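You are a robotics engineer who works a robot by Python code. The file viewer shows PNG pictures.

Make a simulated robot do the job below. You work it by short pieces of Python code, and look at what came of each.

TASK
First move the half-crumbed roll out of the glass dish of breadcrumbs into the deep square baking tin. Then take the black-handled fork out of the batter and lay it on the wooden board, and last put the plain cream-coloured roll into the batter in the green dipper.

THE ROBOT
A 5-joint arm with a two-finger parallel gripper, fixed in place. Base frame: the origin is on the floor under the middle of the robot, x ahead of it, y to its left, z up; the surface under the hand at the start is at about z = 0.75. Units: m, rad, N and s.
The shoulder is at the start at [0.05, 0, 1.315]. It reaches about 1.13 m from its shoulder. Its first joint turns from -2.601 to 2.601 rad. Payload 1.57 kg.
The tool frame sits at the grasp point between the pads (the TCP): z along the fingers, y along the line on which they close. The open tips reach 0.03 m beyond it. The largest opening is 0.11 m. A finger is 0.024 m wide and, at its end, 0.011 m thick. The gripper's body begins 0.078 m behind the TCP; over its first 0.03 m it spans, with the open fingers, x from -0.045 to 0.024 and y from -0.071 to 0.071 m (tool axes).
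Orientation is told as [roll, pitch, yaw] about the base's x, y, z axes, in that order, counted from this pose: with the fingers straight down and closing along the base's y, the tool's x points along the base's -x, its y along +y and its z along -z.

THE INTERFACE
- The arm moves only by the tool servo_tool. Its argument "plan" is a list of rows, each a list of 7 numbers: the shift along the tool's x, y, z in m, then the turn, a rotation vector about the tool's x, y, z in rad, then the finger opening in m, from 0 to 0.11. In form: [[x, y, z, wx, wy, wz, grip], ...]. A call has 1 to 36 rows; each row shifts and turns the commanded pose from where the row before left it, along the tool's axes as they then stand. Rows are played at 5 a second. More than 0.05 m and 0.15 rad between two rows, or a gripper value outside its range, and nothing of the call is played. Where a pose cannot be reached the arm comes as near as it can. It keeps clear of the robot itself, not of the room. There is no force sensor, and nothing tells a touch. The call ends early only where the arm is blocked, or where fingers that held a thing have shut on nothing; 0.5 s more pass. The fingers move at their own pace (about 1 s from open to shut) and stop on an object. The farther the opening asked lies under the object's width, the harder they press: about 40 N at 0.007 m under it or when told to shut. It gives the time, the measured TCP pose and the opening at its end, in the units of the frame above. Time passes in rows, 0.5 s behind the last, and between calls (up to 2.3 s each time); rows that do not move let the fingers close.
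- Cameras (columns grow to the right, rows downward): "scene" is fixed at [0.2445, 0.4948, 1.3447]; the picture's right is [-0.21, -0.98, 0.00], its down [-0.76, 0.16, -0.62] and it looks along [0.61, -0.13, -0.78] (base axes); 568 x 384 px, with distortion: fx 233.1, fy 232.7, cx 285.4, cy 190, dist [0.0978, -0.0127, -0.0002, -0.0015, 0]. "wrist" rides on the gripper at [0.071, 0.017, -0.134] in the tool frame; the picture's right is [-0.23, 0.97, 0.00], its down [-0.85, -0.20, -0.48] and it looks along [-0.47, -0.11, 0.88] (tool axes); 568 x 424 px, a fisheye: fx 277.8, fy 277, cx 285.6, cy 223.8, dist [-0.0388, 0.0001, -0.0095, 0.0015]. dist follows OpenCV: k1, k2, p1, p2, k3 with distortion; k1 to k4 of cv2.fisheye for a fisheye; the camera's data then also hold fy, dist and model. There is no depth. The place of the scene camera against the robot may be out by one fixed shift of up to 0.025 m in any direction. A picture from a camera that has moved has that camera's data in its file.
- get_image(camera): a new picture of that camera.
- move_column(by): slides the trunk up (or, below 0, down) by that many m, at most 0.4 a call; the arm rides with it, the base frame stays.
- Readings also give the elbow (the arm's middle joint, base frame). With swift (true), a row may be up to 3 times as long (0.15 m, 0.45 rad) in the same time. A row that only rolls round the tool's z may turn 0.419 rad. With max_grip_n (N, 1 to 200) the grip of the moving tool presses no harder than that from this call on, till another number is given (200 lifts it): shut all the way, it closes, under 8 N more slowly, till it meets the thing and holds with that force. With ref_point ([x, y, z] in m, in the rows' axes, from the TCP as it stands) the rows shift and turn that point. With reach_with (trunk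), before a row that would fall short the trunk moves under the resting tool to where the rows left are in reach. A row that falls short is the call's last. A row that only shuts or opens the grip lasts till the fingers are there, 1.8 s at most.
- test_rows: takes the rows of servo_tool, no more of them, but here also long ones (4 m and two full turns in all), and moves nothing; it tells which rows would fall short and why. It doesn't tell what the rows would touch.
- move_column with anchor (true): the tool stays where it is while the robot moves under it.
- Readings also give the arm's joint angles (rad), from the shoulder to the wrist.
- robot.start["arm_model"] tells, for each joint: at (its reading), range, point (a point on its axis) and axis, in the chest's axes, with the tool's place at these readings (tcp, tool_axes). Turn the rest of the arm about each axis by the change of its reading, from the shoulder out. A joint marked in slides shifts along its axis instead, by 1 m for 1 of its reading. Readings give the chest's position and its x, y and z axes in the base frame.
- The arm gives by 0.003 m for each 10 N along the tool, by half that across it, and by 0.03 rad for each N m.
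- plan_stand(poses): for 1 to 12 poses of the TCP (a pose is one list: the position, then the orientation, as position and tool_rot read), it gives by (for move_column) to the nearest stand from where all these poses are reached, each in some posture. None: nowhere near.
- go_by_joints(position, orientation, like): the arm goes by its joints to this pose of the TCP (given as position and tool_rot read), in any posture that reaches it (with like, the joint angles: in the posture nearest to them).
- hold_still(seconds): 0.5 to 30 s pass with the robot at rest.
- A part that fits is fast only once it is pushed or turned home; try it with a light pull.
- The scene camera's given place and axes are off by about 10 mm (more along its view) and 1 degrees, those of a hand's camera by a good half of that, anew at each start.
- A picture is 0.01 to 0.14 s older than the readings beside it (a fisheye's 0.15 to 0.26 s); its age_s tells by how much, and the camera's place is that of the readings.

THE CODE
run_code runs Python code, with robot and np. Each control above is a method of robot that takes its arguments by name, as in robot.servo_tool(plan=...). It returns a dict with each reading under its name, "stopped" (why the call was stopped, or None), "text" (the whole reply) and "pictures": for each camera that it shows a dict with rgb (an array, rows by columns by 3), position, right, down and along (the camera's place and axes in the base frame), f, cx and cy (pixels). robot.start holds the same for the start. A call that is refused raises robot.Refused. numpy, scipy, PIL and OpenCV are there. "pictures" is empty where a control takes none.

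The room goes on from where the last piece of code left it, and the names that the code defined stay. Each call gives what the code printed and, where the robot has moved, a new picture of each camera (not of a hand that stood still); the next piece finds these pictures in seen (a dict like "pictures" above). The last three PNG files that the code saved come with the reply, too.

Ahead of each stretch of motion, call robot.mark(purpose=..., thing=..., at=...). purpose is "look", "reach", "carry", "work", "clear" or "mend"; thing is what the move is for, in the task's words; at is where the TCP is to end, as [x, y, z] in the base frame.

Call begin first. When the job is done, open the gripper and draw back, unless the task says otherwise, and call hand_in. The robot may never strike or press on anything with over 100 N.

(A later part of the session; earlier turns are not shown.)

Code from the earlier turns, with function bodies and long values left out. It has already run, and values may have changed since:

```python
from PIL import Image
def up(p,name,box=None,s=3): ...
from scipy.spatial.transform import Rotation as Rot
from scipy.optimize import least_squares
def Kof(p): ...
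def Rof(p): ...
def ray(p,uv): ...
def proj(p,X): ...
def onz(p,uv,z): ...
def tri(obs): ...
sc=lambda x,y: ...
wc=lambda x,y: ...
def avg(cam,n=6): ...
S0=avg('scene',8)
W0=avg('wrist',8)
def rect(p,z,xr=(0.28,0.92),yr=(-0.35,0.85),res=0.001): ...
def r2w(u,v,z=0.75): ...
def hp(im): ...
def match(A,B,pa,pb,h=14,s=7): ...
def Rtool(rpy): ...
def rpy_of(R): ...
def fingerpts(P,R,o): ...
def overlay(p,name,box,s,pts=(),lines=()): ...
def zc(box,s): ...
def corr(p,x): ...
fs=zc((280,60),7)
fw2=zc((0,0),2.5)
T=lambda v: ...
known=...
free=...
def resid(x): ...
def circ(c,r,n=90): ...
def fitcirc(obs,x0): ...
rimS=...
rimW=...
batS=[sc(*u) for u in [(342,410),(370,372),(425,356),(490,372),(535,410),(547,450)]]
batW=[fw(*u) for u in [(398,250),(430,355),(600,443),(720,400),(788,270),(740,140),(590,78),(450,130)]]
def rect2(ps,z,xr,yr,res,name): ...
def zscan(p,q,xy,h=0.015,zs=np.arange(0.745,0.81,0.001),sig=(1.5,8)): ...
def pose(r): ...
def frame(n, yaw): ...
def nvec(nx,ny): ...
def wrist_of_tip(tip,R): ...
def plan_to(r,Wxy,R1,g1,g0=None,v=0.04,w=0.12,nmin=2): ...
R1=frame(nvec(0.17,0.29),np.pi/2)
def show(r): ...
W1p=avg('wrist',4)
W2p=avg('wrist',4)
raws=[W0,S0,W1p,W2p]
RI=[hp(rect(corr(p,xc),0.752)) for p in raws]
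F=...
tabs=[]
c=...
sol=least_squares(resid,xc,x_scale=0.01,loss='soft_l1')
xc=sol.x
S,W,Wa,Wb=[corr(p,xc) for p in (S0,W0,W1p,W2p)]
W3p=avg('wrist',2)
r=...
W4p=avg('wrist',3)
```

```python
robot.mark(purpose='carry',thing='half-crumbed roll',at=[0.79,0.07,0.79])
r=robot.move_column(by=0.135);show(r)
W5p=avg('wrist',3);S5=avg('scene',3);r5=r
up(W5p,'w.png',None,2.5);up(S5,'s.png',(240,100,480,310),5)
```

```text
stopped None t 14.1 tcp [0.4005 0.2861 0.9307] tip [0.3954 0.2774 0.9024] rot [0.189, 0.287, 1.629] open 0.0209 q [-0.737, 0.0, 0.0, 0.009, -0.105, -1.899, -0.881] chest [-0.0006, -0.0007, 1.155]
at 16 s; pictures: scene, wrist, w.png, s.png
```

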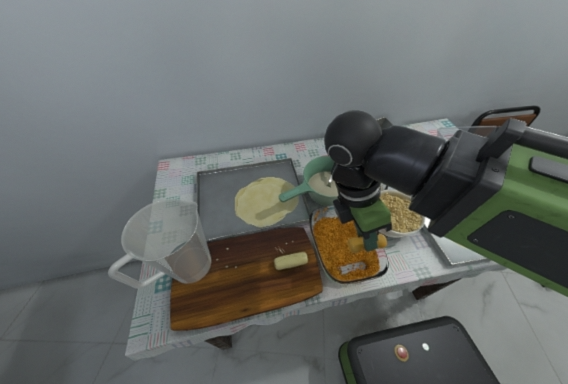

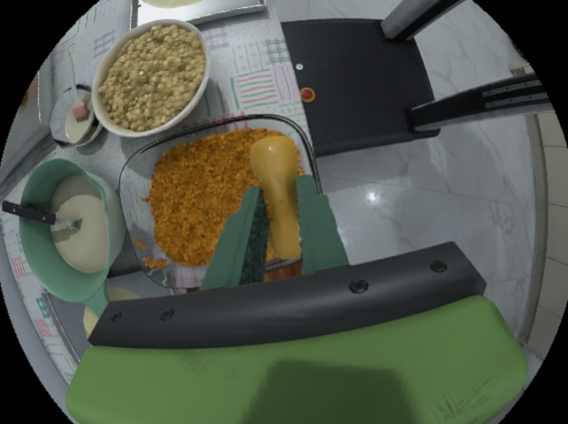

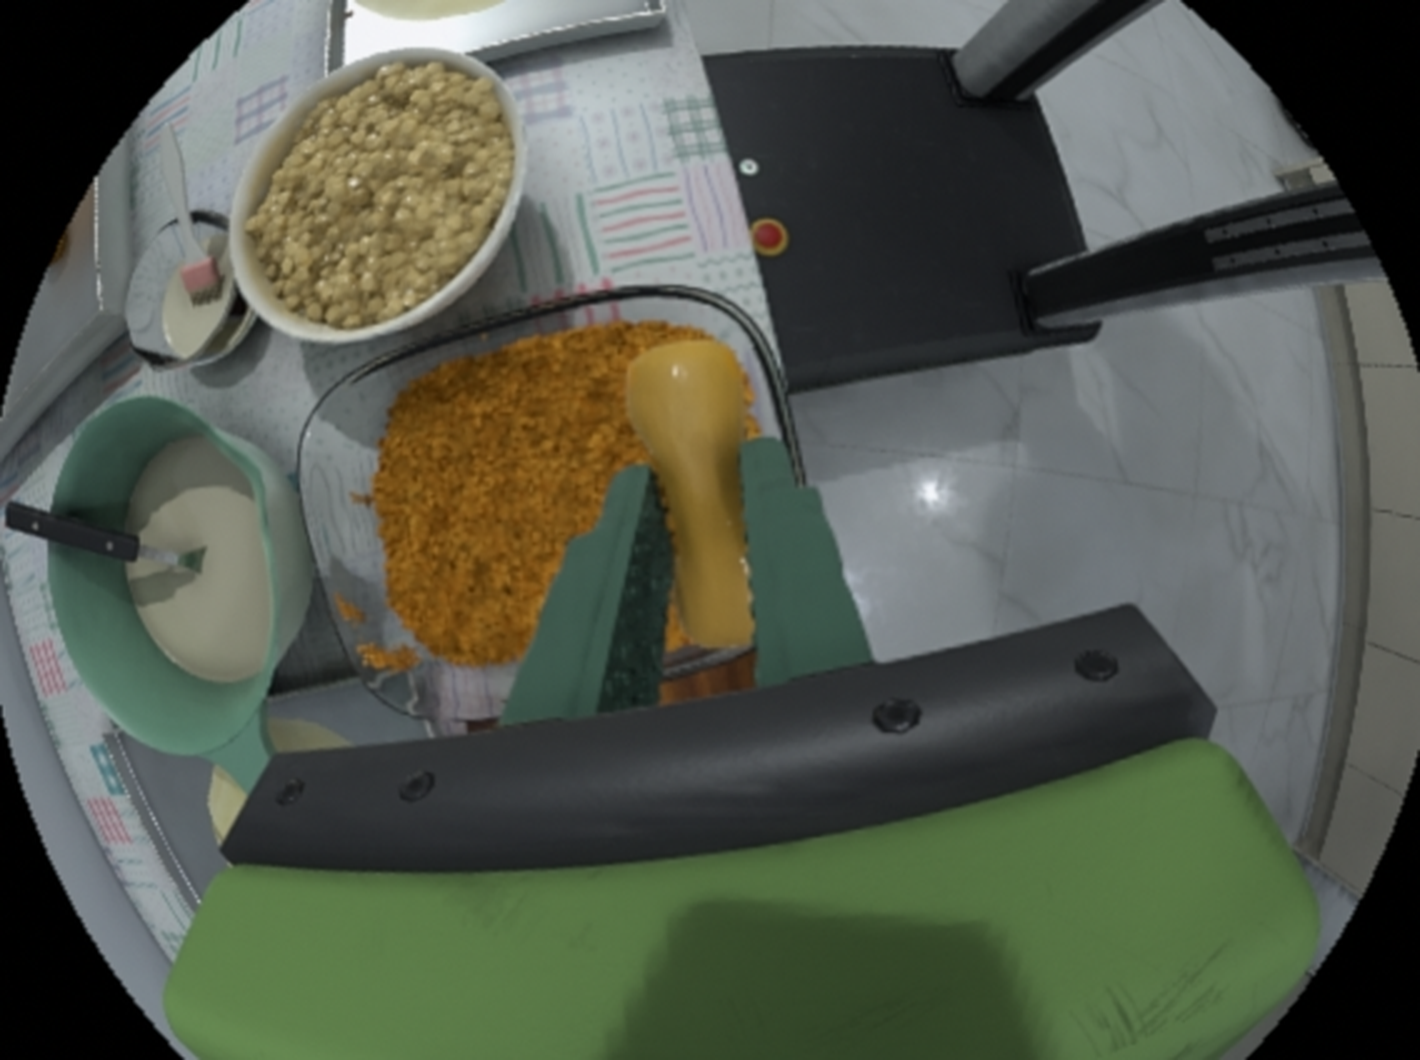

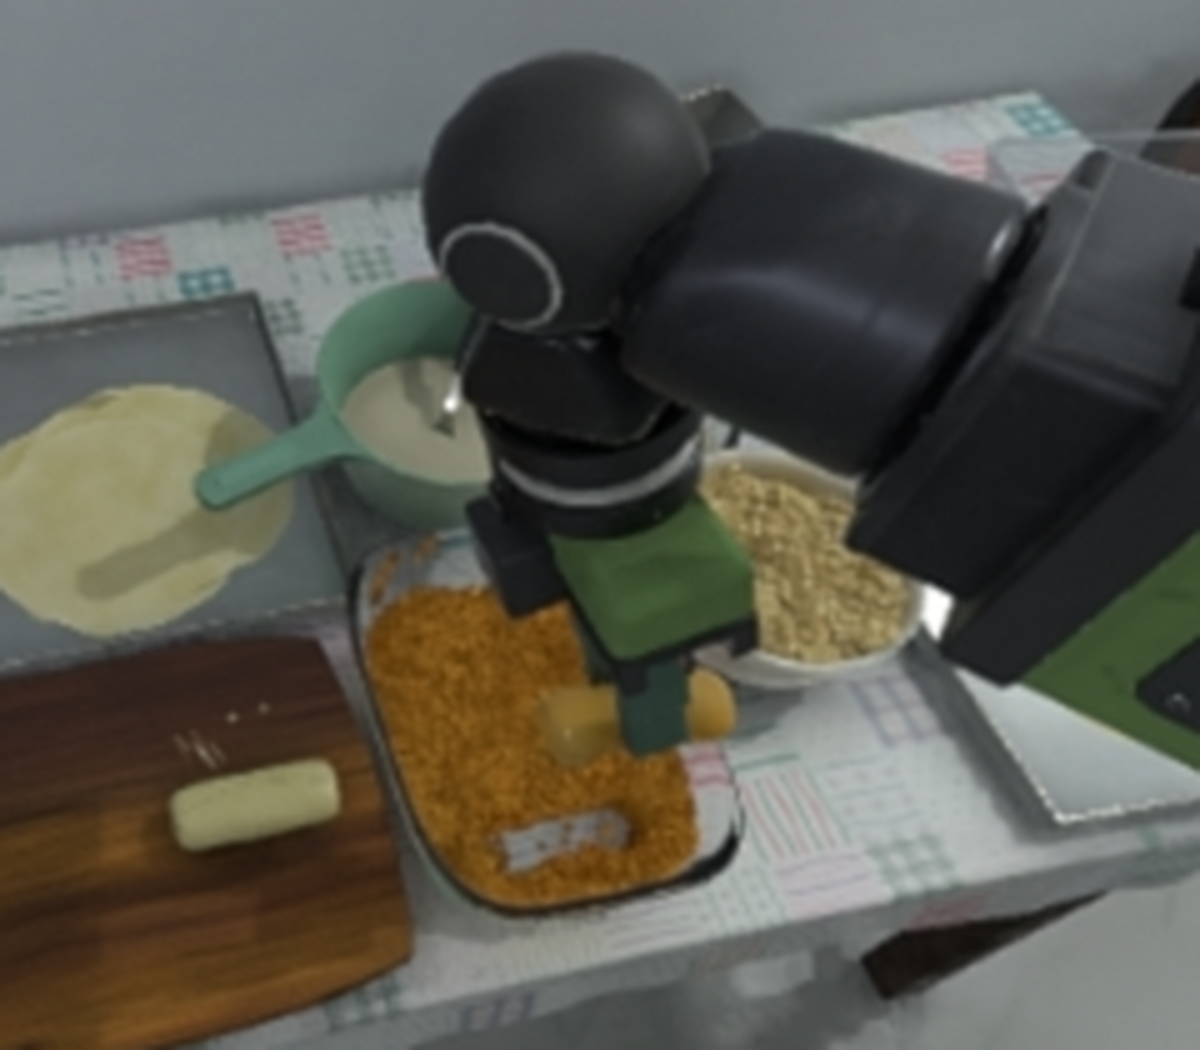

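```python
g=robot.get_image(camera='wrist');print(g['text'])
S5c,W5c=corr(S5,xc),corr(W5p,xc);P,R=pose(r5)
for nm,u,v in [('-y end',(718,703),(685,375)),('+y end',(562,728),(720,620))]:
    X,e=tri([(S5c,sc(*u)),(W5c,fw2(*v))]);print(nm,X,e,R.T@(X-P))
tin=[]
for u,v in zip([(414,480),(733,403),(988,638),(628,748)],[(78,456),(56,270),(200,141),(234,336)]):
    X,e=tri([(S,fs(*u)),(Wa,fw2(*v))]);print(X,e);tin.append(X)
for u,v in zip([(700,630),(830,585)],[(163,283),(148,215)]):print('tinroll',tri([(S,fs(*u)),(Wa,fw2(*v))]))
print('brush end',tri([(W,fw2(337,511)),(Wa,fw2(292,204)),(W5c,fw2(167,122))]))
rect2([S,Wa],0.755,(0.62,0.98),(-0.12,0.26),0.0006,'r2.png')
up(S5,'s.png',(335,215,400,270),14)
```

```text
taken
-y end [0.3903 0.2471 0.9015] [array([-0.9, -0.4]), array([ 1.5, -2.3])] [0.0285 0.0049 0.0405]
+y end [0.3958 0.3133 0.8971] [array([-0.8, -0.7]), array([ 2. , -2.1])] [-0.0358 -0.0015  0.0246]
[0.9098 0.1203 0.7807] [array([0.2, 0.5]), array([-0.6,  0.4])]
[ 0.9379 -0.0863  0.7771] [array([0.1, 0.3]), array([-0.3,  0.2])]
[ 0.7076 -0.0927  0.7987] [array([0., 0.]), array([-0.,  0.])]
[0.6867 0.0992 0.7885] [array([0.1, 0.1]), array([-0.2,  0.2])]
tinroll (array([0.7785, 0.0075, 0.7627]), [array([0.1, 0.2]), array([-0.3,  0.2])])
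tinroll (array([ 0.7964, -0.0744,  0.763 ]), [array([-0.2, -0.2]), array([ 0.3, -0.2])])
brush end (array([0.6004, 0.0363, 0.8321]), [array([-0.3, -0.6]), array([-0.2, -0.8]), array([-0.5,  1.6])])
at 19 s; pictures: r2.png, s.png
```

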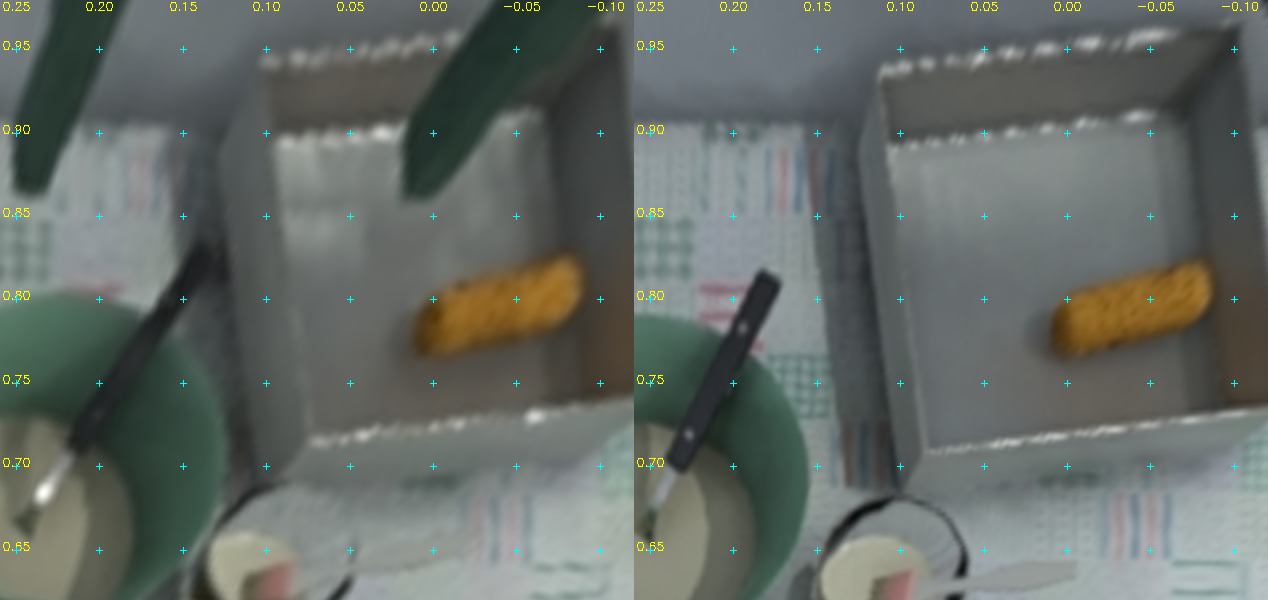

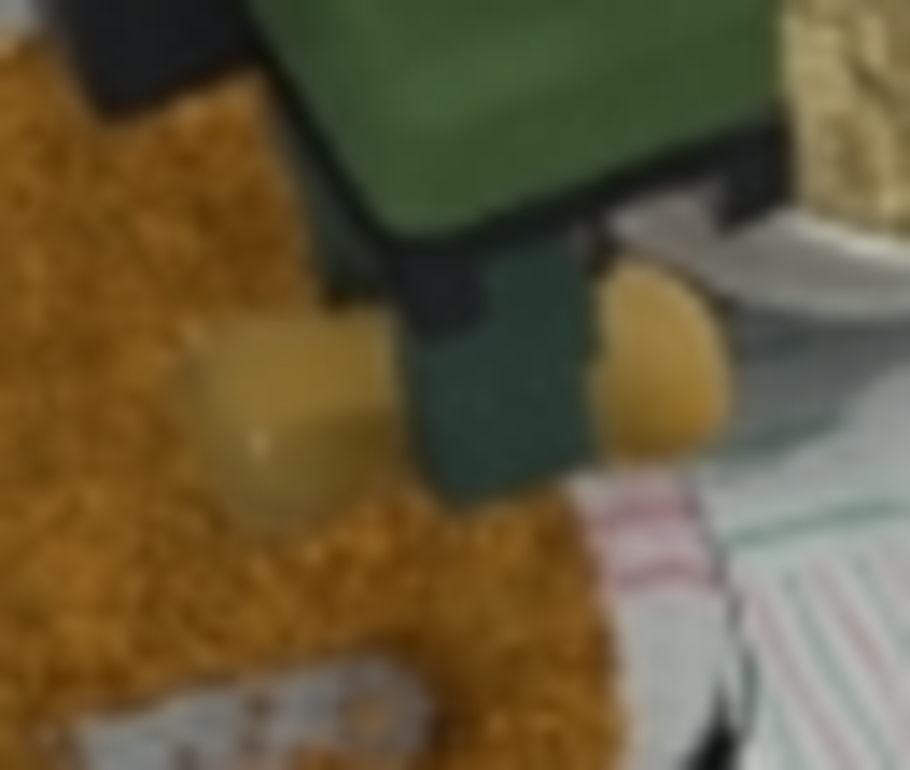

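```python
Rt=Rot.from_euler('z',np.radians(40)).as_matrix()@R1
tipT=np.array([0.812,0.047,0.767]);WT=wrist_of_tip(tipT,Rt)
rows,pe=plan_to(r,WT,Rt,0.0,v=0.042)
robot.mark(purpose='carry',thing='half-crumbed roll',at=(tipT-0.03*Rt[:,2]).tolist())
r=robot.servo_tool(plan=rows,max_grip_n=3);show(r);r6=r
W6p=r['pictures']['wrist'];W6=corr(W6p,xc)
P,R=pose(r)
ax=np.array([np.cos(np.radians(130)),np.sin(np.radians(130)),0]);ay=np.cross([0,0,1],ax)
c=P+0.03*R[:,2];c[2]=0.748
box=[c+ax*i*0.038+ay*j*0.015 for i,j in((1,1),(1,-1),(-1,-1),(-1,1),(1,1))]
overlay(W6,'w.png',(0,0,568,424),2.2,lines=[box])
rect2([Wa,W6],0.748,(0.62,0.98),(-0.12,0.26),0.0006,'r2.png')
```

```text
stopped None t 22.6 tcp [0.8098 0.0559 0.9324] tip [0.8115 0.0458 0.9042] rot [0.188, 0.295, 2.317] open 0.0178 q [-0.18, 0.0, 0.0, 0.237, -0.347, -1.574, -2.112] chest [-0.0005, -0.0008, 1.1549]
Traceback (most recent call last):
  File "code15", line 7, in <module>
    W6p=r['pictures']['wrist'];W6=corr(W6p,xc)
        ~~~~~~~~~~~~~^^^^^^^^^
KeyError: 'wrist'
at 23 s; pictures: scene, wrist
```

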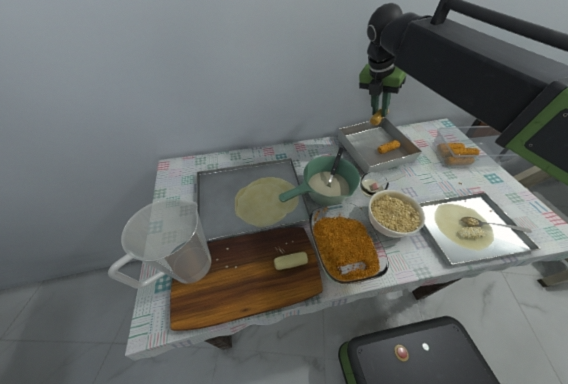

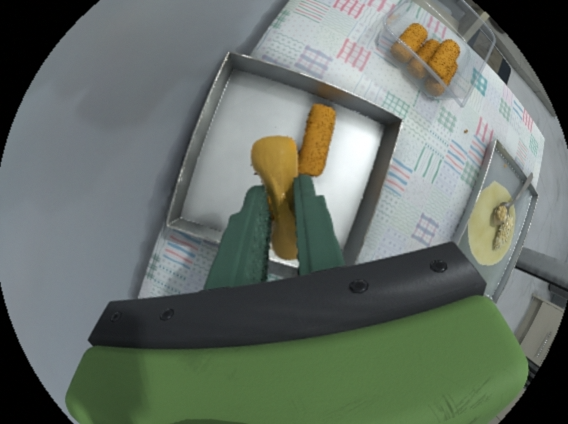

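```python
W6p=seen['wrist'];S6=seen['scene']
r=robot.move_column(by=-0.135);show(r)
robot.mark(purpose='clear',thing='half-crumbed roll',at=[0.81,0.056,0.92])
r=robot.servo_tool(plan=[[0,0,0,0,0,0,0.035]]);show(r);r7=r
```

```text
stopped None t 27.5 tcp [0.809  0.056  0.7982] tip [0.8108 0.0459 0.77  ] rot [0.187, 0.297, 2.319] open 0.0179 q [-0.18, 0.0, 0.0, 0.237, -0.349, -1.573, -2.11] chest [-0.0008, 0.0008, 1.0202]
stopped None t 28.2 tcp [0.8094 0.0543 0.797 ] tip [0.8112 0.0442 0.7688] rot [0.187, 0.297, 2.319] open 0.0349 q [-0.18, 0.0, 0.0, 0.237, -0.349, -1.573, -2.11] chest [-0.0004, -0.0003, 1.0192]
at 28 s; pictures: scene, wrist
```

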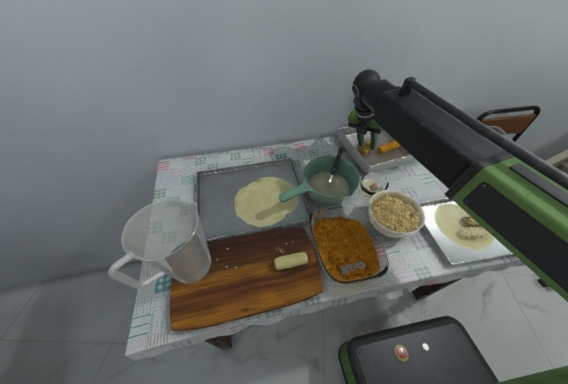

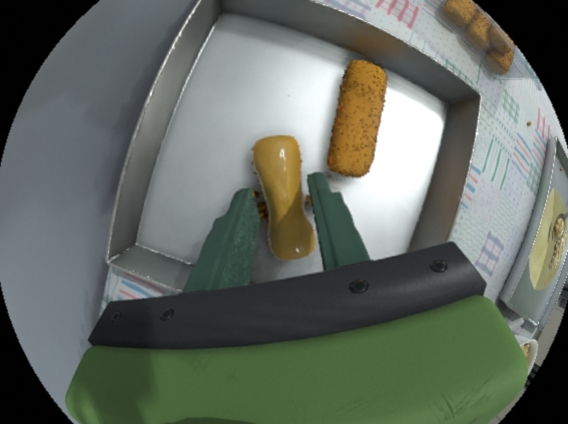

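```python
W7p=seen['wrist']
views=[W,Wa,W5c,Wb];ims=[];boxes=[]
for p in views:
    c=proj(p,np.array([0.685,0.23,0.815]));x=int(max(0,c[0]-50));y=int(c[1]-50);b=(x,y,x+100,y+100);boxes.append(b)
    ims.append(np.array(Image.fromarray(p['rgb']).crop(b).resize((700,700),Image.LANCZOS)))
Image.fromarray(np.vstack([np.hstack(ims[:2]),np.hstack(ims[2:])])).save('f.png');print(boxes)
up(W7p,'w.png',(180,80,420,300),4)
```

```text
[(207, 166, 307, 266), (49, 152, 149, 252), (0, 167, 100, 267), (0, 176, 100, 276)]
at 28 s; pictures: f.png, w.png
```

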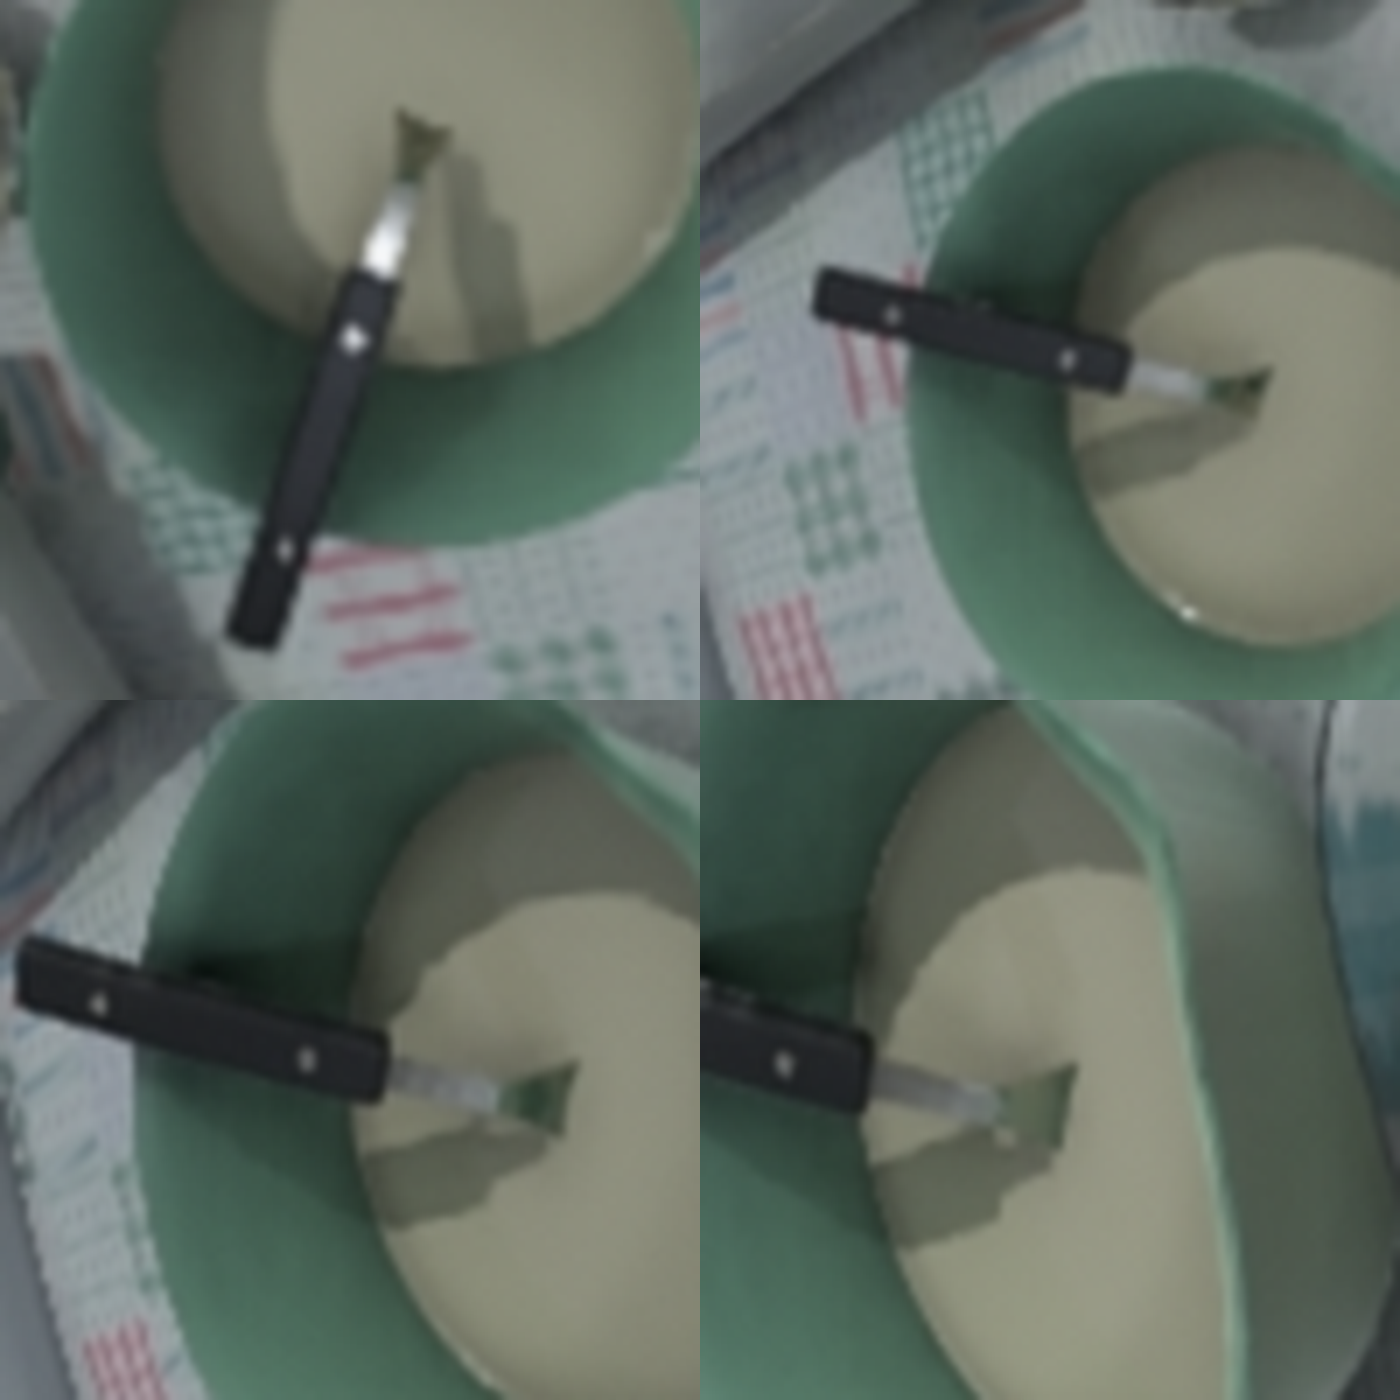

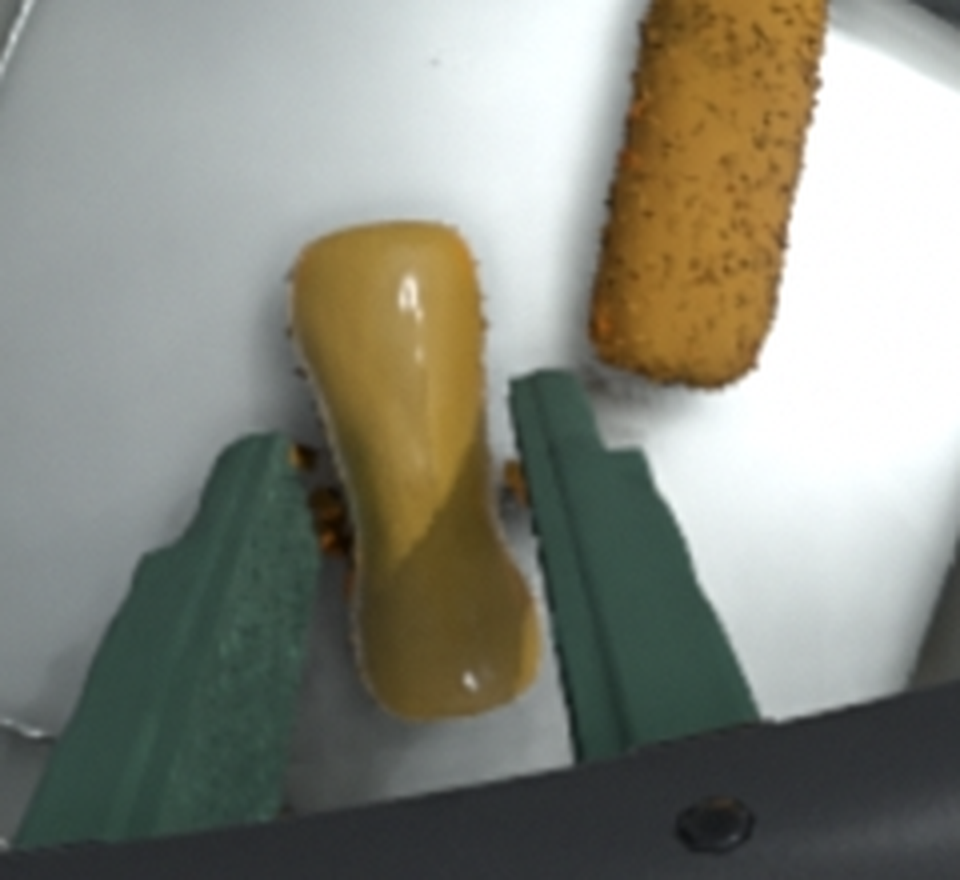

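```python
def fz(i,x,y): return zc(boxes[i][:2],7)(x-700*(i%2),y-700*(i//2))
rawv=[W0,W1p,W5p,W2p]
FK={'rivA':[(352,339),(1068,358),(307,1059),(784,1064)],'rivB':[(286,548),(892,314),(99,1002)],
'end':[(251,645),(817,293),(20,972)],'neck':[(377,277),(1126,370),(384,1069),(868,1074)],
'in-':[(399,107),(1272,367),(580,1060),(1076,1063)],'in+':[(453,129),(1259,415),(562,1136),(1060,1152)]}
fo={k:[(rawv[i],fz(i,*u)) for i,u in enumerate(v)] for k,v in FK.items()}
free+= [fo['rivA'],fo['rivB'],fo['in-']]
# more cloth matches
raws=[W0,S0,W1p,W2p,W5p,W6p,W3p]
RI=[hp(rect(corr(p,xc),0.745)) for p in raws]
tabs=[]
for pa in [(482,75),(606,80),(852,330),(1030,331),(935,287),(980,338),(698,534),(746,569),(742,534),(700,568),(1143,333),(1145,428),(68,165),(1022,125),(960,210),(1000,255)]:
    o=[(W0,proj(corr(W0,xc),r2w(*pa,0.745)))];s=''
    for j in range(1,len(raws)):
        q,c=match(RI[0],RI[j],pa,pa,h=13)
        if q and c>0.85:o.append((raws[j],proj(corr(raws[j],xc),r2w(*q,0.745))));s+=' %d:%s'%(j,np.round(np.array(q)-pa,1))
    print(pa,s)
    if len(o)>1:tabs.append(o)
sol=least_squares(resid,xc,x_scale=0.01,loss='soft_l1');xn=sol.x
print(xc,'\n',xn,sol.cost);xc=xn
S,W,Wa,Wb,W5c=[corr(p,xc) for p in (S0,W0,W1p,W2p,W5p)]
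FP={}
for k,o in fo.items():
    FP[k],e=tri([(corr(p,xc),u) for p,u in o]);print(k,FP[k],e)
d=FP['end']-FP['neck'];print(np.linalg.norm(d),np.degrees(np.arctan2(d[1],d[0])),np.degrees(np.arcsin(d[2]/np.linalg.norm(d))))
d=FP['rivB']-FP['rivA'];print(np.linalg.norm(d),np.degrees(np.arctan2(d[1],d[0])),np.degrees(np.arcsin(d[2]/np.linalg.norm(d))))
rim,e=fitcirc([(S,rimS),(W,rimW)],[.65,.25,.84,.08]);print('rim',rim,e)
bat,e=fitcirc([(S,batS),(W,batW)],[.65,.25,.78,.06]);print('batter',bat,e)
for xy in [(0.48,0.445),(0.465,0.58),(0.49,0.415)]: print('board',xy,zscan(S,W,xy,0.02))
rect2([S,W],0.765,(0.32,0.58),(0.34,0.78),0.0006,'r2.png')
```

```text
(482, 75)  1:[-1.5 -0.2] 2:[-0.1  0.9]
(606, 80)  2:[-0.2  0.2]
(852, 330)  2:[-0.1  0.1] 4:[0.7 1.1] 5:[-4.6  1.4]
(1030, 331)  1:[-0.8  0.1] 2:[-0.5 -0. ] 5:[-4.8  3.4]
(935, 287)  1:[-0.7  0.7] 2:[ 1.2 -0. ] 4:[-2.9  1.1] 5:[-3.   1.6]
(980, 338)  1:[-0.7  0.6] 2:[0.3 0.3] 5:[-3.6  3.2]
(698, 534)  2:[0.2 0.6] 3:[-0.4  0.2] 4:[0.3 3.2] 6:[0.9 2.6]
(746, 569)  1:[-0.4  1.4] 2:[0.4 0.7] 3:[-0.5  0.5] 4:[0.7 3.1]
(742, 534)  1:[-0.3  1.6] 2:[0.7 0.7] 3:[-0.4  0.4] 4:[0.7 2.7]
(700, 568)  1:[-0.8  1.5] 2:[0.1 0.8] 3:[-0.5  0.4] 4:[0.3 3.3] 6:[0.5 2.7]
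(1143, 333)  1:[0.1 0.8] 5:[-2.9  1.4]
(1145, 428)  1:[0.5 1.4] 5:[-1.8  1.8]
(68, 165)  1:[-0.1  0.4]
(1022, 125) 
(960, 210) 
(1000, 255)  2:[0.  0.9]
[-0.0006  0.0104 -0.0311 -0.0116  0.0155  0.0105  0.0036  0.0032  0.0033 -0.0054 -0.0075  0.0123  0.743 ] 
 [ 0.003   0.0093 -0.03   -0.0126  0.0122  0.0053  0.0027  0.0032  0.002  -0.0037 -0.0044  0.0064  0.7484] 53.331415759688745
rivA [0.6778 0.2329 0.8194] [array([ 0.3, -0.1]), array([0.2, 0.1]), array([-0.4, -0.3]), array([ 0. , -0.3])]
rivB [0.7122 0.2091 0.847 ] [array([-0. ,  0.1]), array([0.1, 0.1]), array([-0. , -0.2])]
end [0.7286 0.1974 0.8576] [array([ 0.4, -0.2]), array([-0.1, -0.2]), array([-0.2, -0.2])]
neck [0.6705 0.2394 0.8044] [array([ 0.2, -0.2]), array([-0. , -0.1]), array([-0.3, -0.1]), array([ 0.1, -0. ])]
in- [0.6409 0.2503 0.7767] [array([-0.1,  0.1]), array([0.2, 0.1]), array([-0.7,  0.1]), array([ 0.5, -0. ])]
in+ [0.6475 0.262  0.7804] [array([-0.1, -0.3]), array([-0.1,  0.7]), array([-0.6, -0.4]), array([ 0.4, -0.5])]
0.08931220111995229 -35.90844213775149 36.552353392286456
0.050081388449944024 -34.69290913413062 33.36281245456297
rim [0.645  0.2562 0.835  0.0831] 0.0020727538888786617
batter [0.6456 0.257  0.7796 0.0653] 0.001260182772510124
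board (0.48, 0.445) (np.float64(0.766), 0.97)
board (0.465, 0.58) (np.float64(0.767), 0.97)
board (0.49, 0.415) (np.float64(0.766), 0.94)
at 28 s; pictures: r2.png
```

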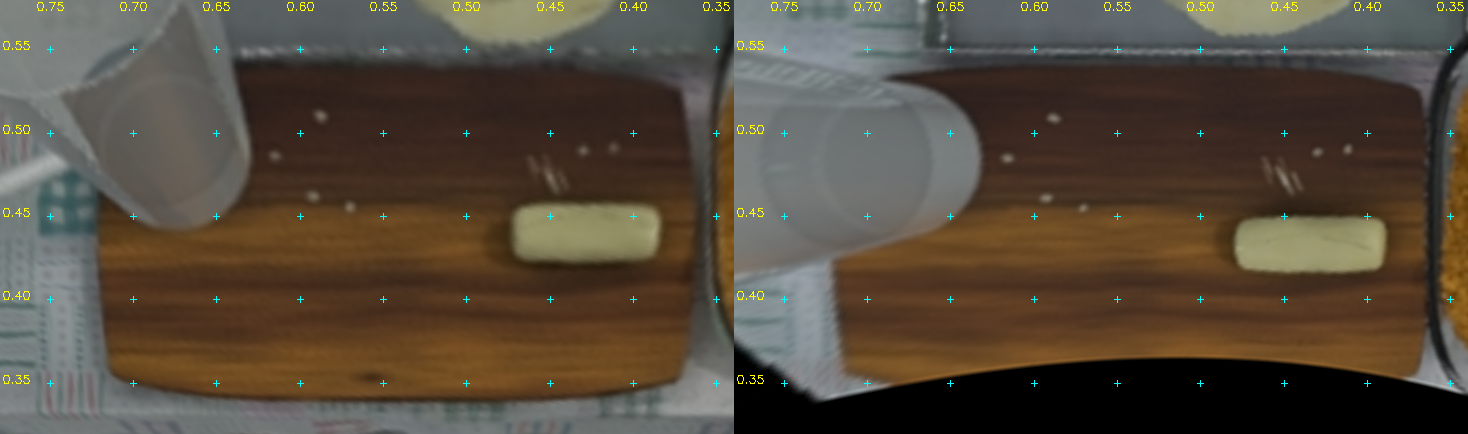

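```python
dF=FP['rivB']-FP['rivA'];dF/=np.linalg.norm(dF);azF=np.arctan2(dF[1],dF[0]);el=np.radians(34)
nF=np.array([-np.sin(el)*np.cos(azF),-np.sin(el)*np.sin(azF),np.cos(el)])
RF=frame(nF,azF+np.pi);tipF=FP['rivA']+0.008*dF-0.010*nF;WF=wrist_of_tip(tipF,RF);print(tipF,WF,RF)
r=robot.move_column(by=0.10);show(r)
W8p=avg('wrist',1)
robot.mark(purpose='reach',thing='black-handled fork',at=(tipF-0.03*RF[:,2]).tolist())
rows,pe=plan_to(r,WF,RF,0.035,v=0.04,w=0.10);print(len(rows))
r=robot.servo_tool(plan=rows);show(r);r9=r
up(W8p,'w0.png',None,2)
```

```text
[0.6879 0.2259 0.8155] [0.5647 0.3112 1.0376] [[ 0.6816 -0.5692  0.4598]
 [-0.4719 -0.8222 -0.3183]
 [ 0.5592 -0.     -0.829 ]]
stopped None t 30.1 tcp [0.81   0.0555 0.8966] tip [0.8118 0.0454 0.8684] rot [0.187, 0.297, 2.319] open 0.0349 q [-0.18, 0.0, 0.0, 0.237, -0.349, -1.573, -2.11] chest [0.0003, -0.0001, 1.1207]
8
stopped None t 32.3 tcp [0.6748 0.2363 0.9236] tip [0.6885 0.2268 0.8986] rot [0.004, 0.588, 2.541] open 0.0349 q [-0.545, 0.0, 0.0, 0.084, -0.548, -1.346, -1.93] chest [0.001, 0.0, 1.1205]
at 32 s; pictures: scene, wrist, w0.png
```

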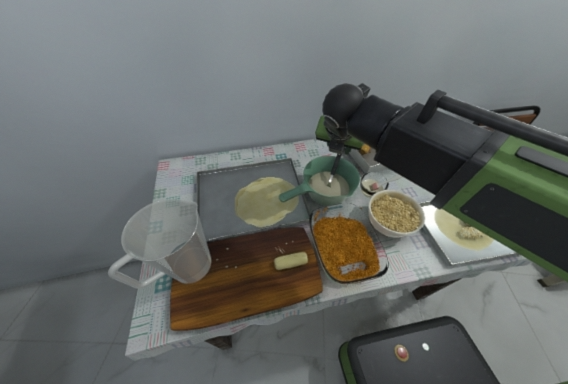

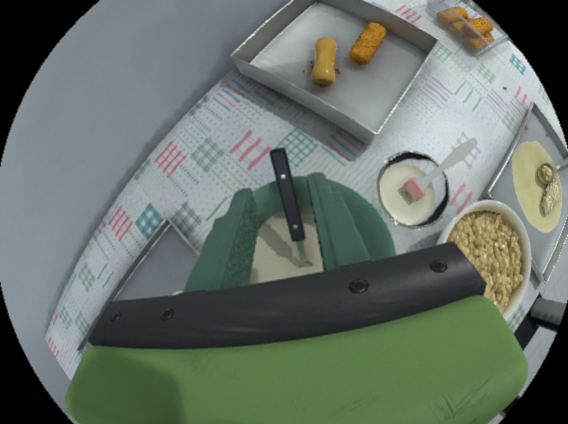

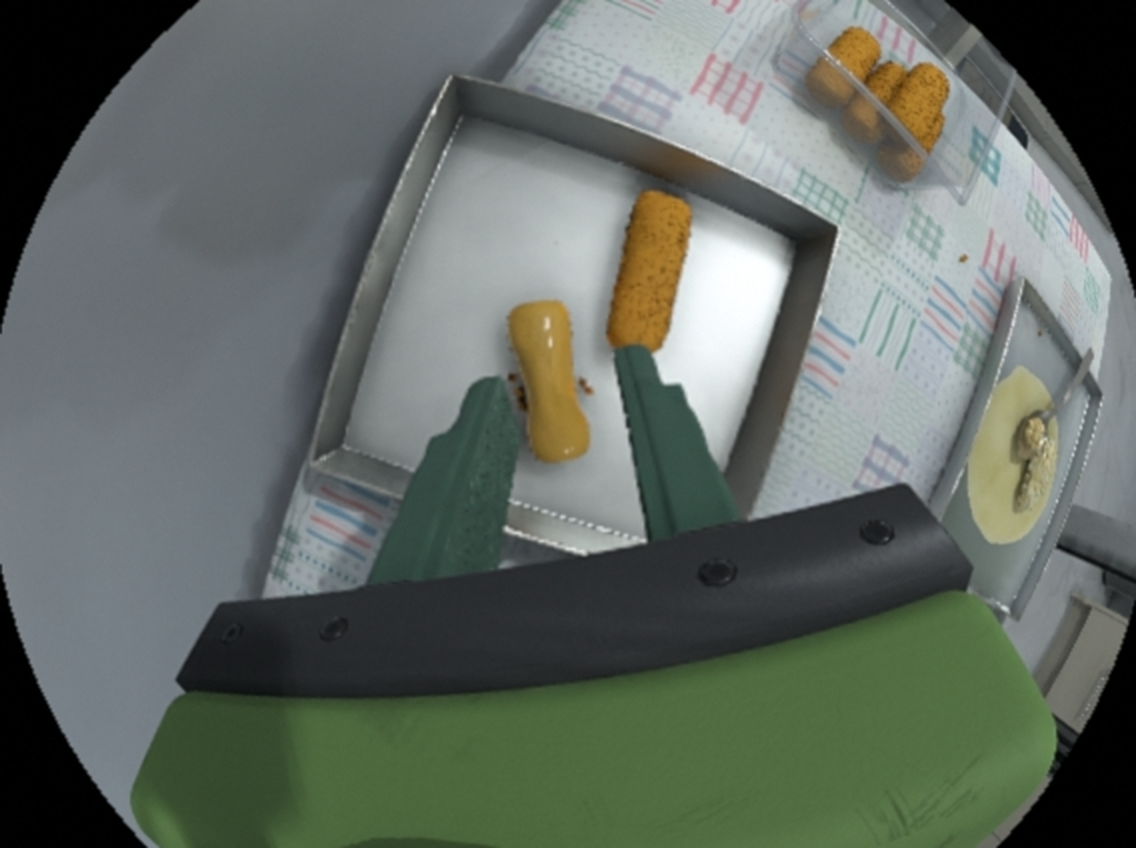

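```python
W9p=seen['wrist'];W9=corr(W9p,xc);P,R=pose(r9)
dz=tipF[2]-(P+0.03*R[:,2])[2]
overlay(W9,'w.png',(220,130,360,280),7,pts=[list(FP.values()),fingerpts(P+[0,0,dz],R,0.035)],lines=[circ(rim[:3],rim[3])]);print(dz)
```

```text
-0.0830942048007558
at 32 s; pictures: w.png
```

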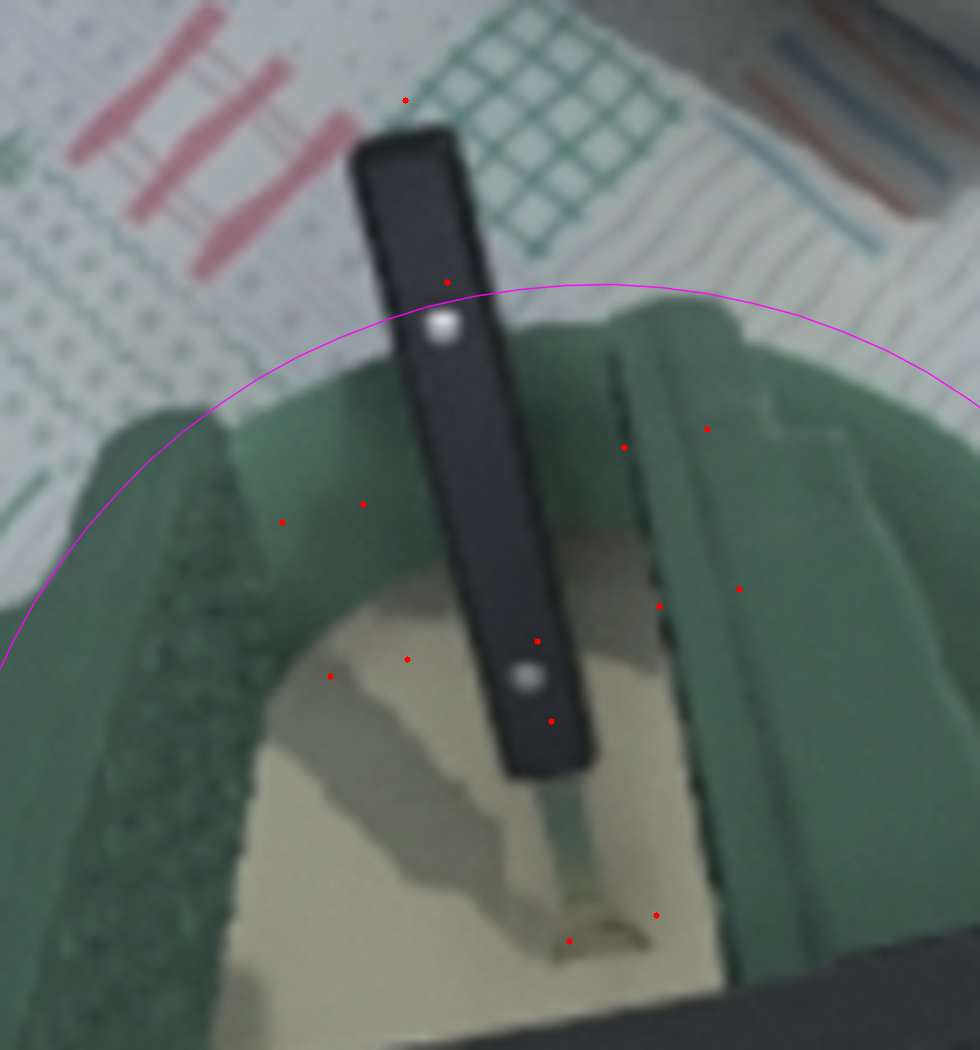

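```python
W9q=avg('wrist',1);print(W9q['position'],W9p['position'],np.abs(W9q['rgb'].astype(int)-W9p['rgb']).mean())
f9=zc((220,130),7)
for k,u in {'rivA':(527,677),'rivB':(442,325),'in-':(652,947),'in+':(556,962)}.items(): fo[k].append((W9p,f9(*u)))
raws=[W0,S0,W1p,W2p,W5p,W6p,W3p,W8p,W9p]
ZT=0.747
RI=[hp(rect(corr(p,xc),ZT)) for p in raws]
tabs=[]
for ref,pts in ((0,[(482,75),(606,80),(852,330),(1028,331),(933,287),(978,338),(698,534),(746,569),(742,534),(700,568),(1141,333),(1143,428),(70,165),(1000,255)]),(2,[(440,45),(562,45),(1018,125),(970,172),(657,72),(690,160)])):
  for pa in pts:
    o=[(raws[ref],proj(corr(raws[ref],xc),r2w(*pa,ZT)))];s=''
    for j in range(len(raws)):
        if j==ref: continue
        q,c=match(RI[ref],RI[j],pa,pa,h=13,s=9)
        if q and c>0.85:o.append((raws[j],proj(corr(raws[j],xc),r2w(*q,ZT))));s+=' %d:%s'%(j,np.round(np.array(q)-pa,1))
    print(pa,s)
    if len(o)>1:tabs.append(o)
wv=[p for p in raws if p is not S0]
def corrv(p,x):
    q=corr(p,x)
    for i,w in enumerate(wv):
        if w is p:
            d=x[13+6*i:19+6*i];Rr=Rot.from_rotvec(d[3:]).as_matrix();tcp=q['position']+0.152*q['along']
            q['position']=tcp+d[:3]+Rr@(q['position']-tcp)
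            for k in('right','down','along'):q[k]=Rr@q[k]
    return q
def resid2(x):
    C={id(p):corrv(p,x) for p in raws};c=lambda p:C[id(p)]
    r=[x[:3]/0.02,x[3:6]/0.014,x[6:9]/0.004,x[9:12]/0.008,[(x[12]-0.75)/0.006],(x[13:].reshape(-1,6)/np.array([.0006]*3+[.003]*3)).ravel()]
    for p,u,X in known: r.append((proj(corr(p,x),X)-u)/1.2)
    for o in free:
        oo=[(c(p),u) for p,u in o]; X,_=tri(oo)
        for p,u in oo: r.append((proj(p,X)-u)/0.6)
    for o in tabs:
        X=np.mean([onz(c(p),u,x[12]) for p,u in o],0)
        for p,u in o: r.append((proj(c(p),X)-u)/0.4)
    return np.concatenate(r)
sol=least_squares(resid2,np.r_[xc,np.zeros(6*len(wv))],x_scale=0.003,loss='soft_l1',max_nfev=15);xv=sol.x
print(xv[:13],sol.cost,np.sqrt(np.diag(np.linalg.inv(sol.jac.T@sol.jac)))[:13]);print(xv[13:].reshape(-1,6))
for k,o in fo.items():
    FP[k],e=tri([(corrv(p,xv),u) for p,u in o]);print(k,FP[k],e)
S,W=corrv(S0,xv),corrv(W0,xv)
rim,e=fitcirc([(S,rimS),(W,rimW)],[.65,.25,.84,.08]);print('rim',rim,e)
bat,e=fitcirc([(S,batS),(W,batW)],[.65,.25,.78,.06]);print('batter',bat,e)
for xy in [(0.48,0.445),(0.465,0.58),(0.49,0.415)]: print('board',xy,zscan(S,W,xy,0.02))
for k in ('rivA','rivB'):print(k,R.T@(FP[k]-P-[0,0,dz]))
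```

```text
[0.6521 0.2323 1.0728] [0.6521 0.2323 1.0728] 1.1103493998582692
(482, 75)  1:[-0.2 -0.8] 2:[-0.2  0.3] 4:[-0.8  0.2] 8:[-4.9  5.4]
(606, 80)  2:[-0.5 -0.4] 8:[-5.5  4.1]
(852, 330)  2:[-0.4 -0.8] 4:[0.  0.1] 5:[-2.   0.6]
(1028, 331)  1:[-0.2 -1.2] 2:[-0.6 -1. ] 5:[-1.6  2.9] 7:[-1.   6.5] 8:[-2.6  2.5]
(933, 287)  1:[ 0.6 -0.6] 2:[ 0.9 -0.9] 4:[-2.9  0.2] 5:[-0.5  0.8] 7:[-0.5  3.6] 8:[-3.1  1.8]
(978, 338)  1:[-0.2 -0.6] 2:[ 0.1 -0.6] 5:[-0.7  2.5] 7:[-0.6  6. ] 8:[-3.   2.5]
(698, 534)  1:[0.2 0.9] 2:[-0.2 -0.5] 3:[-1.  -1.1] 4:[-0.2  1.6] 6:[0.1 1. ]
(746, 569)  1:[ 0.2 -0.6] 2:[ 0.  -0.2] 3:[-1.2 -1. ] 4:[0.1 1.8] 8:[-2.6  4.8]
(742, 534)  1:[ 0.4 -0.3] 2:[ 0.3 -0.2] 3:[-1.1 -1.1] 4:[0.  1.4]
(700, 568)  1:[ 0.  -0.5] 2:[-0.3 -0.2] 3:[-1.1 -1. ] 4:[-0.2  1.9] 6:[-0.1  1. ]
(1141, 333)  1:[ 0.6 -0.6] 5:[0.7 1. ] 7:[1.5 3.6] 8:[-1.9  0.9]
(1143, 428)  1:[ 0.9 -0.1] 5:[1.7 1.8] 7:[2.5 5.7]
(70, 165)  1:[ 1.8 -0.8]
(1000, 255)  2:[-0.5  0.3]
(440, 45)  3:[ 0.2 -2. ] 4:[-1.   0.2] 8:[-4.7  5.7]
(562, 45)  4:[-0.6  0.3] 8:[-5.3  5. ]
(1018, 125)  5:[-1.5  1. ] 7:[-1.   2.2]
(970, 172)  1:[ 8.4 -7.8]
(657, 72) 
(690, 160) 
[ 0.0023  0.007  -0.0278 -0.0181  0.0133  0.0031  0.0034  0.0039  0.0037  0.0007 -0.0059  0.0042  0.748 ] 41.520130656830496 [0.0015 0.0017 0.0017 0.0026 0.0023 0.0022 0.0005 0.0006 0.0011 0.0022 0.0017 0.0024 0.0014]
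[[-0.0001  0.0006  0.     -0.0004  0.0006  0.0007]
 [-0.0003  0.0005 -0.      0.0019  0.0019  0.0001]
 [-0.0016 -0.0003  0.0007 -0.0024  0.0006  0.0016]
 [ 0.0008 -0.     -0.0005 -0.0001 -0.     -0.0002]
 [-0.0003  0.0002  0.0001  0.0018  0.0019 -0.0021]
 [ 0.0002 -0.0004  0.0002 -0.001  -0.0001  0.001 ]
 [ 0.0002  0.0001 -0.0004  0.0012 -0.0027 -0.    ]
 [ 0.0008 -0.0026  0.0002  0.     -0.0012 -0.0031]]
rivA [0.6766 0.2338 0.8186] [array([ 0.3, -0.2]), array([-0. ,  0.1]), array([-0. , -0.3]), array([-0.1, -0.2]), array([ 0.1, -0.1])]
rivB [0.7098 0.2105 0.8476] [array([-0.3, -0.1]), array([0. , 0.2]), array([ 0. , -0.1]), array([-0.3, -0.1])]
end [0.7268 0.1988 0.8574] [array([ 0.2, -0.3]), array([-0.2, -0.1]), array([-0. , -0.1])]
neck [0.6694 0.2402 0.8035] [array([ 0.1, -0.2]), array([-0.2, -0.1]), array([ 0.1, -0.1]), array([-0.1,  0.1])]
in- [0.6396 0.2509 0.7761] [array([-0.2, -0. ]), array([0.1, 0. ]), array([-0.1,  0.1]), array([0.2, 0.2]), array([-0. , -0.1])]
in+ [0.6477 0.2625 0.7776] [array([0., 0.]), array([-0.4,  0.7]), array([-0. , -0.4]), array([ 0.4, -0.5]), array([0.4, 0.3])]
rim [0.6441 0.2569 0.834  0.0828] 0.002020612151569179
batter [0.6447 0.2576 0.7782 0.0652] 0.0012197494116677754
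board (0.48, 0.445) (np.float64(0.766), 0.97)
board (0.465, 0.58) (np.float64(0.767), 0.96)
board (0.49, 0.415) (np.float64(0.766), 0.92)
rivA [-0.0097  0.0009  0.0198]
rivB [0.0401 0.0014 0.0182]
at 32 s; pictures: none, as the robot has not moved
```

```python
xc=xv[:13].copy()
r=robot.move_column(by=-0.082);show(r)
W10p=avg('wrist',1);up(W10p,'w0.png',(160,80,420,300),4)
if r['stopped'] is None:
    r=robot.servo_tool(plan=[[0,0,0,0,0,0,0.0]],max_grip_n=12);show(r)
r11=r
```

```text
stopped None t 33.7 tcp [0.6732 0.2356 0.8411] tip [0.6869 0.2261 0.8162] rot [0.001, 0.591, 2.538] open 0.0349 q [-0.545, 0.0, 0.0, 0.082, -0.55, -1.34, -1.929] chest [-0.0001, -0.001, 1.0397]
stopped None t 35.5 tcp [0.6727 0.2359 0.8411] tip [0.6864 0.2265 0.8162] rot [-0.001, 0.589, 2.538] open 0.0136 q [-0.545, 0.0, 0.0, 0.082, -0.548, -1.34, -1.929] chest [-0.0001, -0.001, 1.0397]
at 36 s; pictures: scene, wrist, w0.png
```

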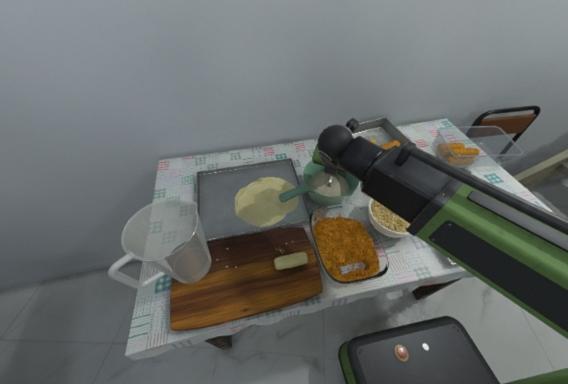

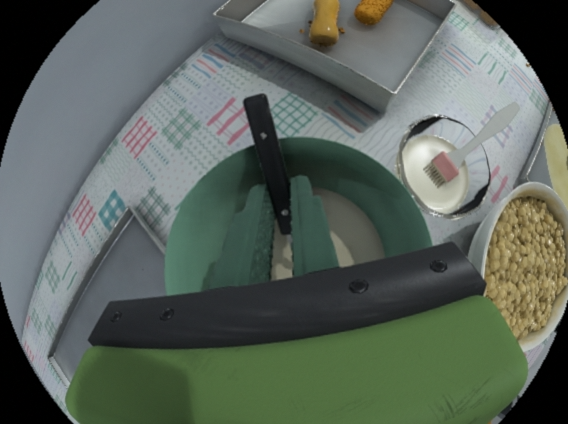

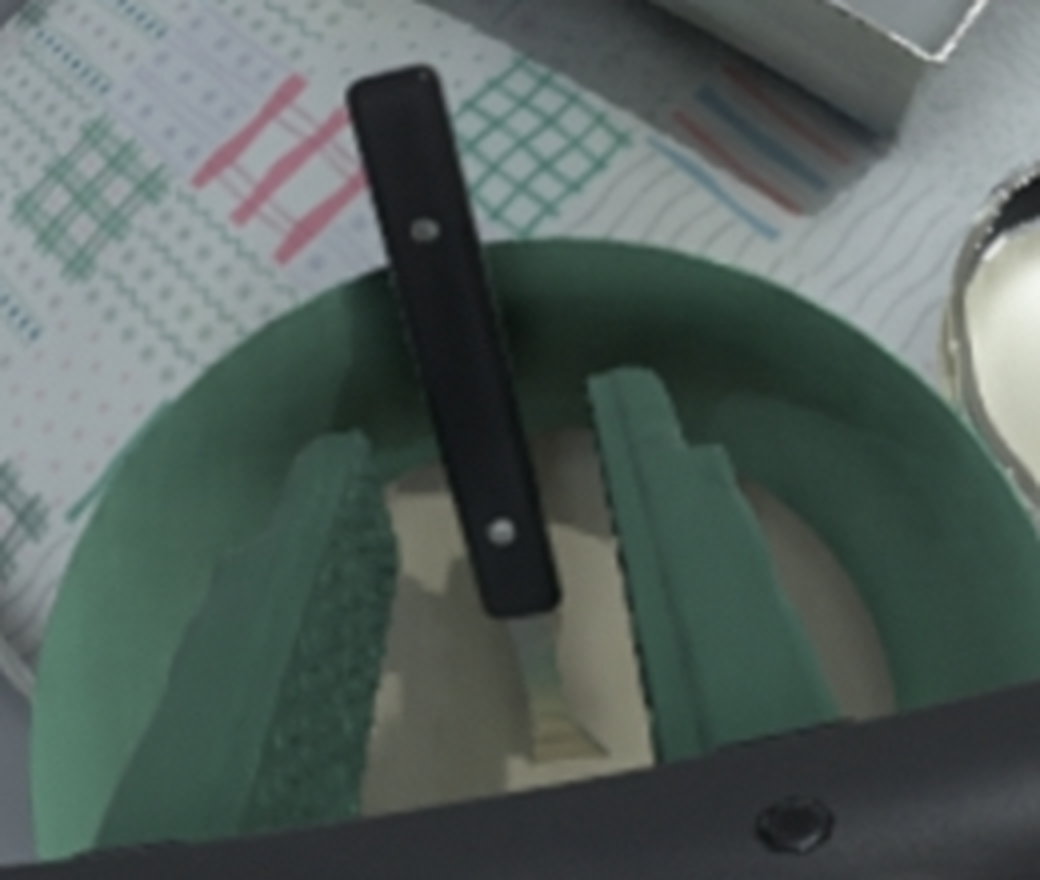

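```python
W11p=seen['wrist']
robot.mark(purpose='carry',thing='black-handled fork',at=[0.395,0.533,0.80])
r=robot.move_column(by=0.115);show(r);r12=r
S12=avg('scene',5);W12p=avg('wrist',2)
up(S12,'s.png',(270,110,390,220),8);up(W12p,'w0.png',(160,80,420,300),4)
```

```text
stopped None t 37.4 tcp [0.6731 0.2367 0.9569] tip [0.6868 0.2273 0.932 ] rot [-0.001, 0.589, 2.538] open 0.0136 q [-0.545, 0.0, 0.0, 0.082, -0.548, -1.34, -1.929] chest [-0.0006, -0.0006, 1.1551]
at 37 s; pictures: scene, wrist, s.png, w0.png
```

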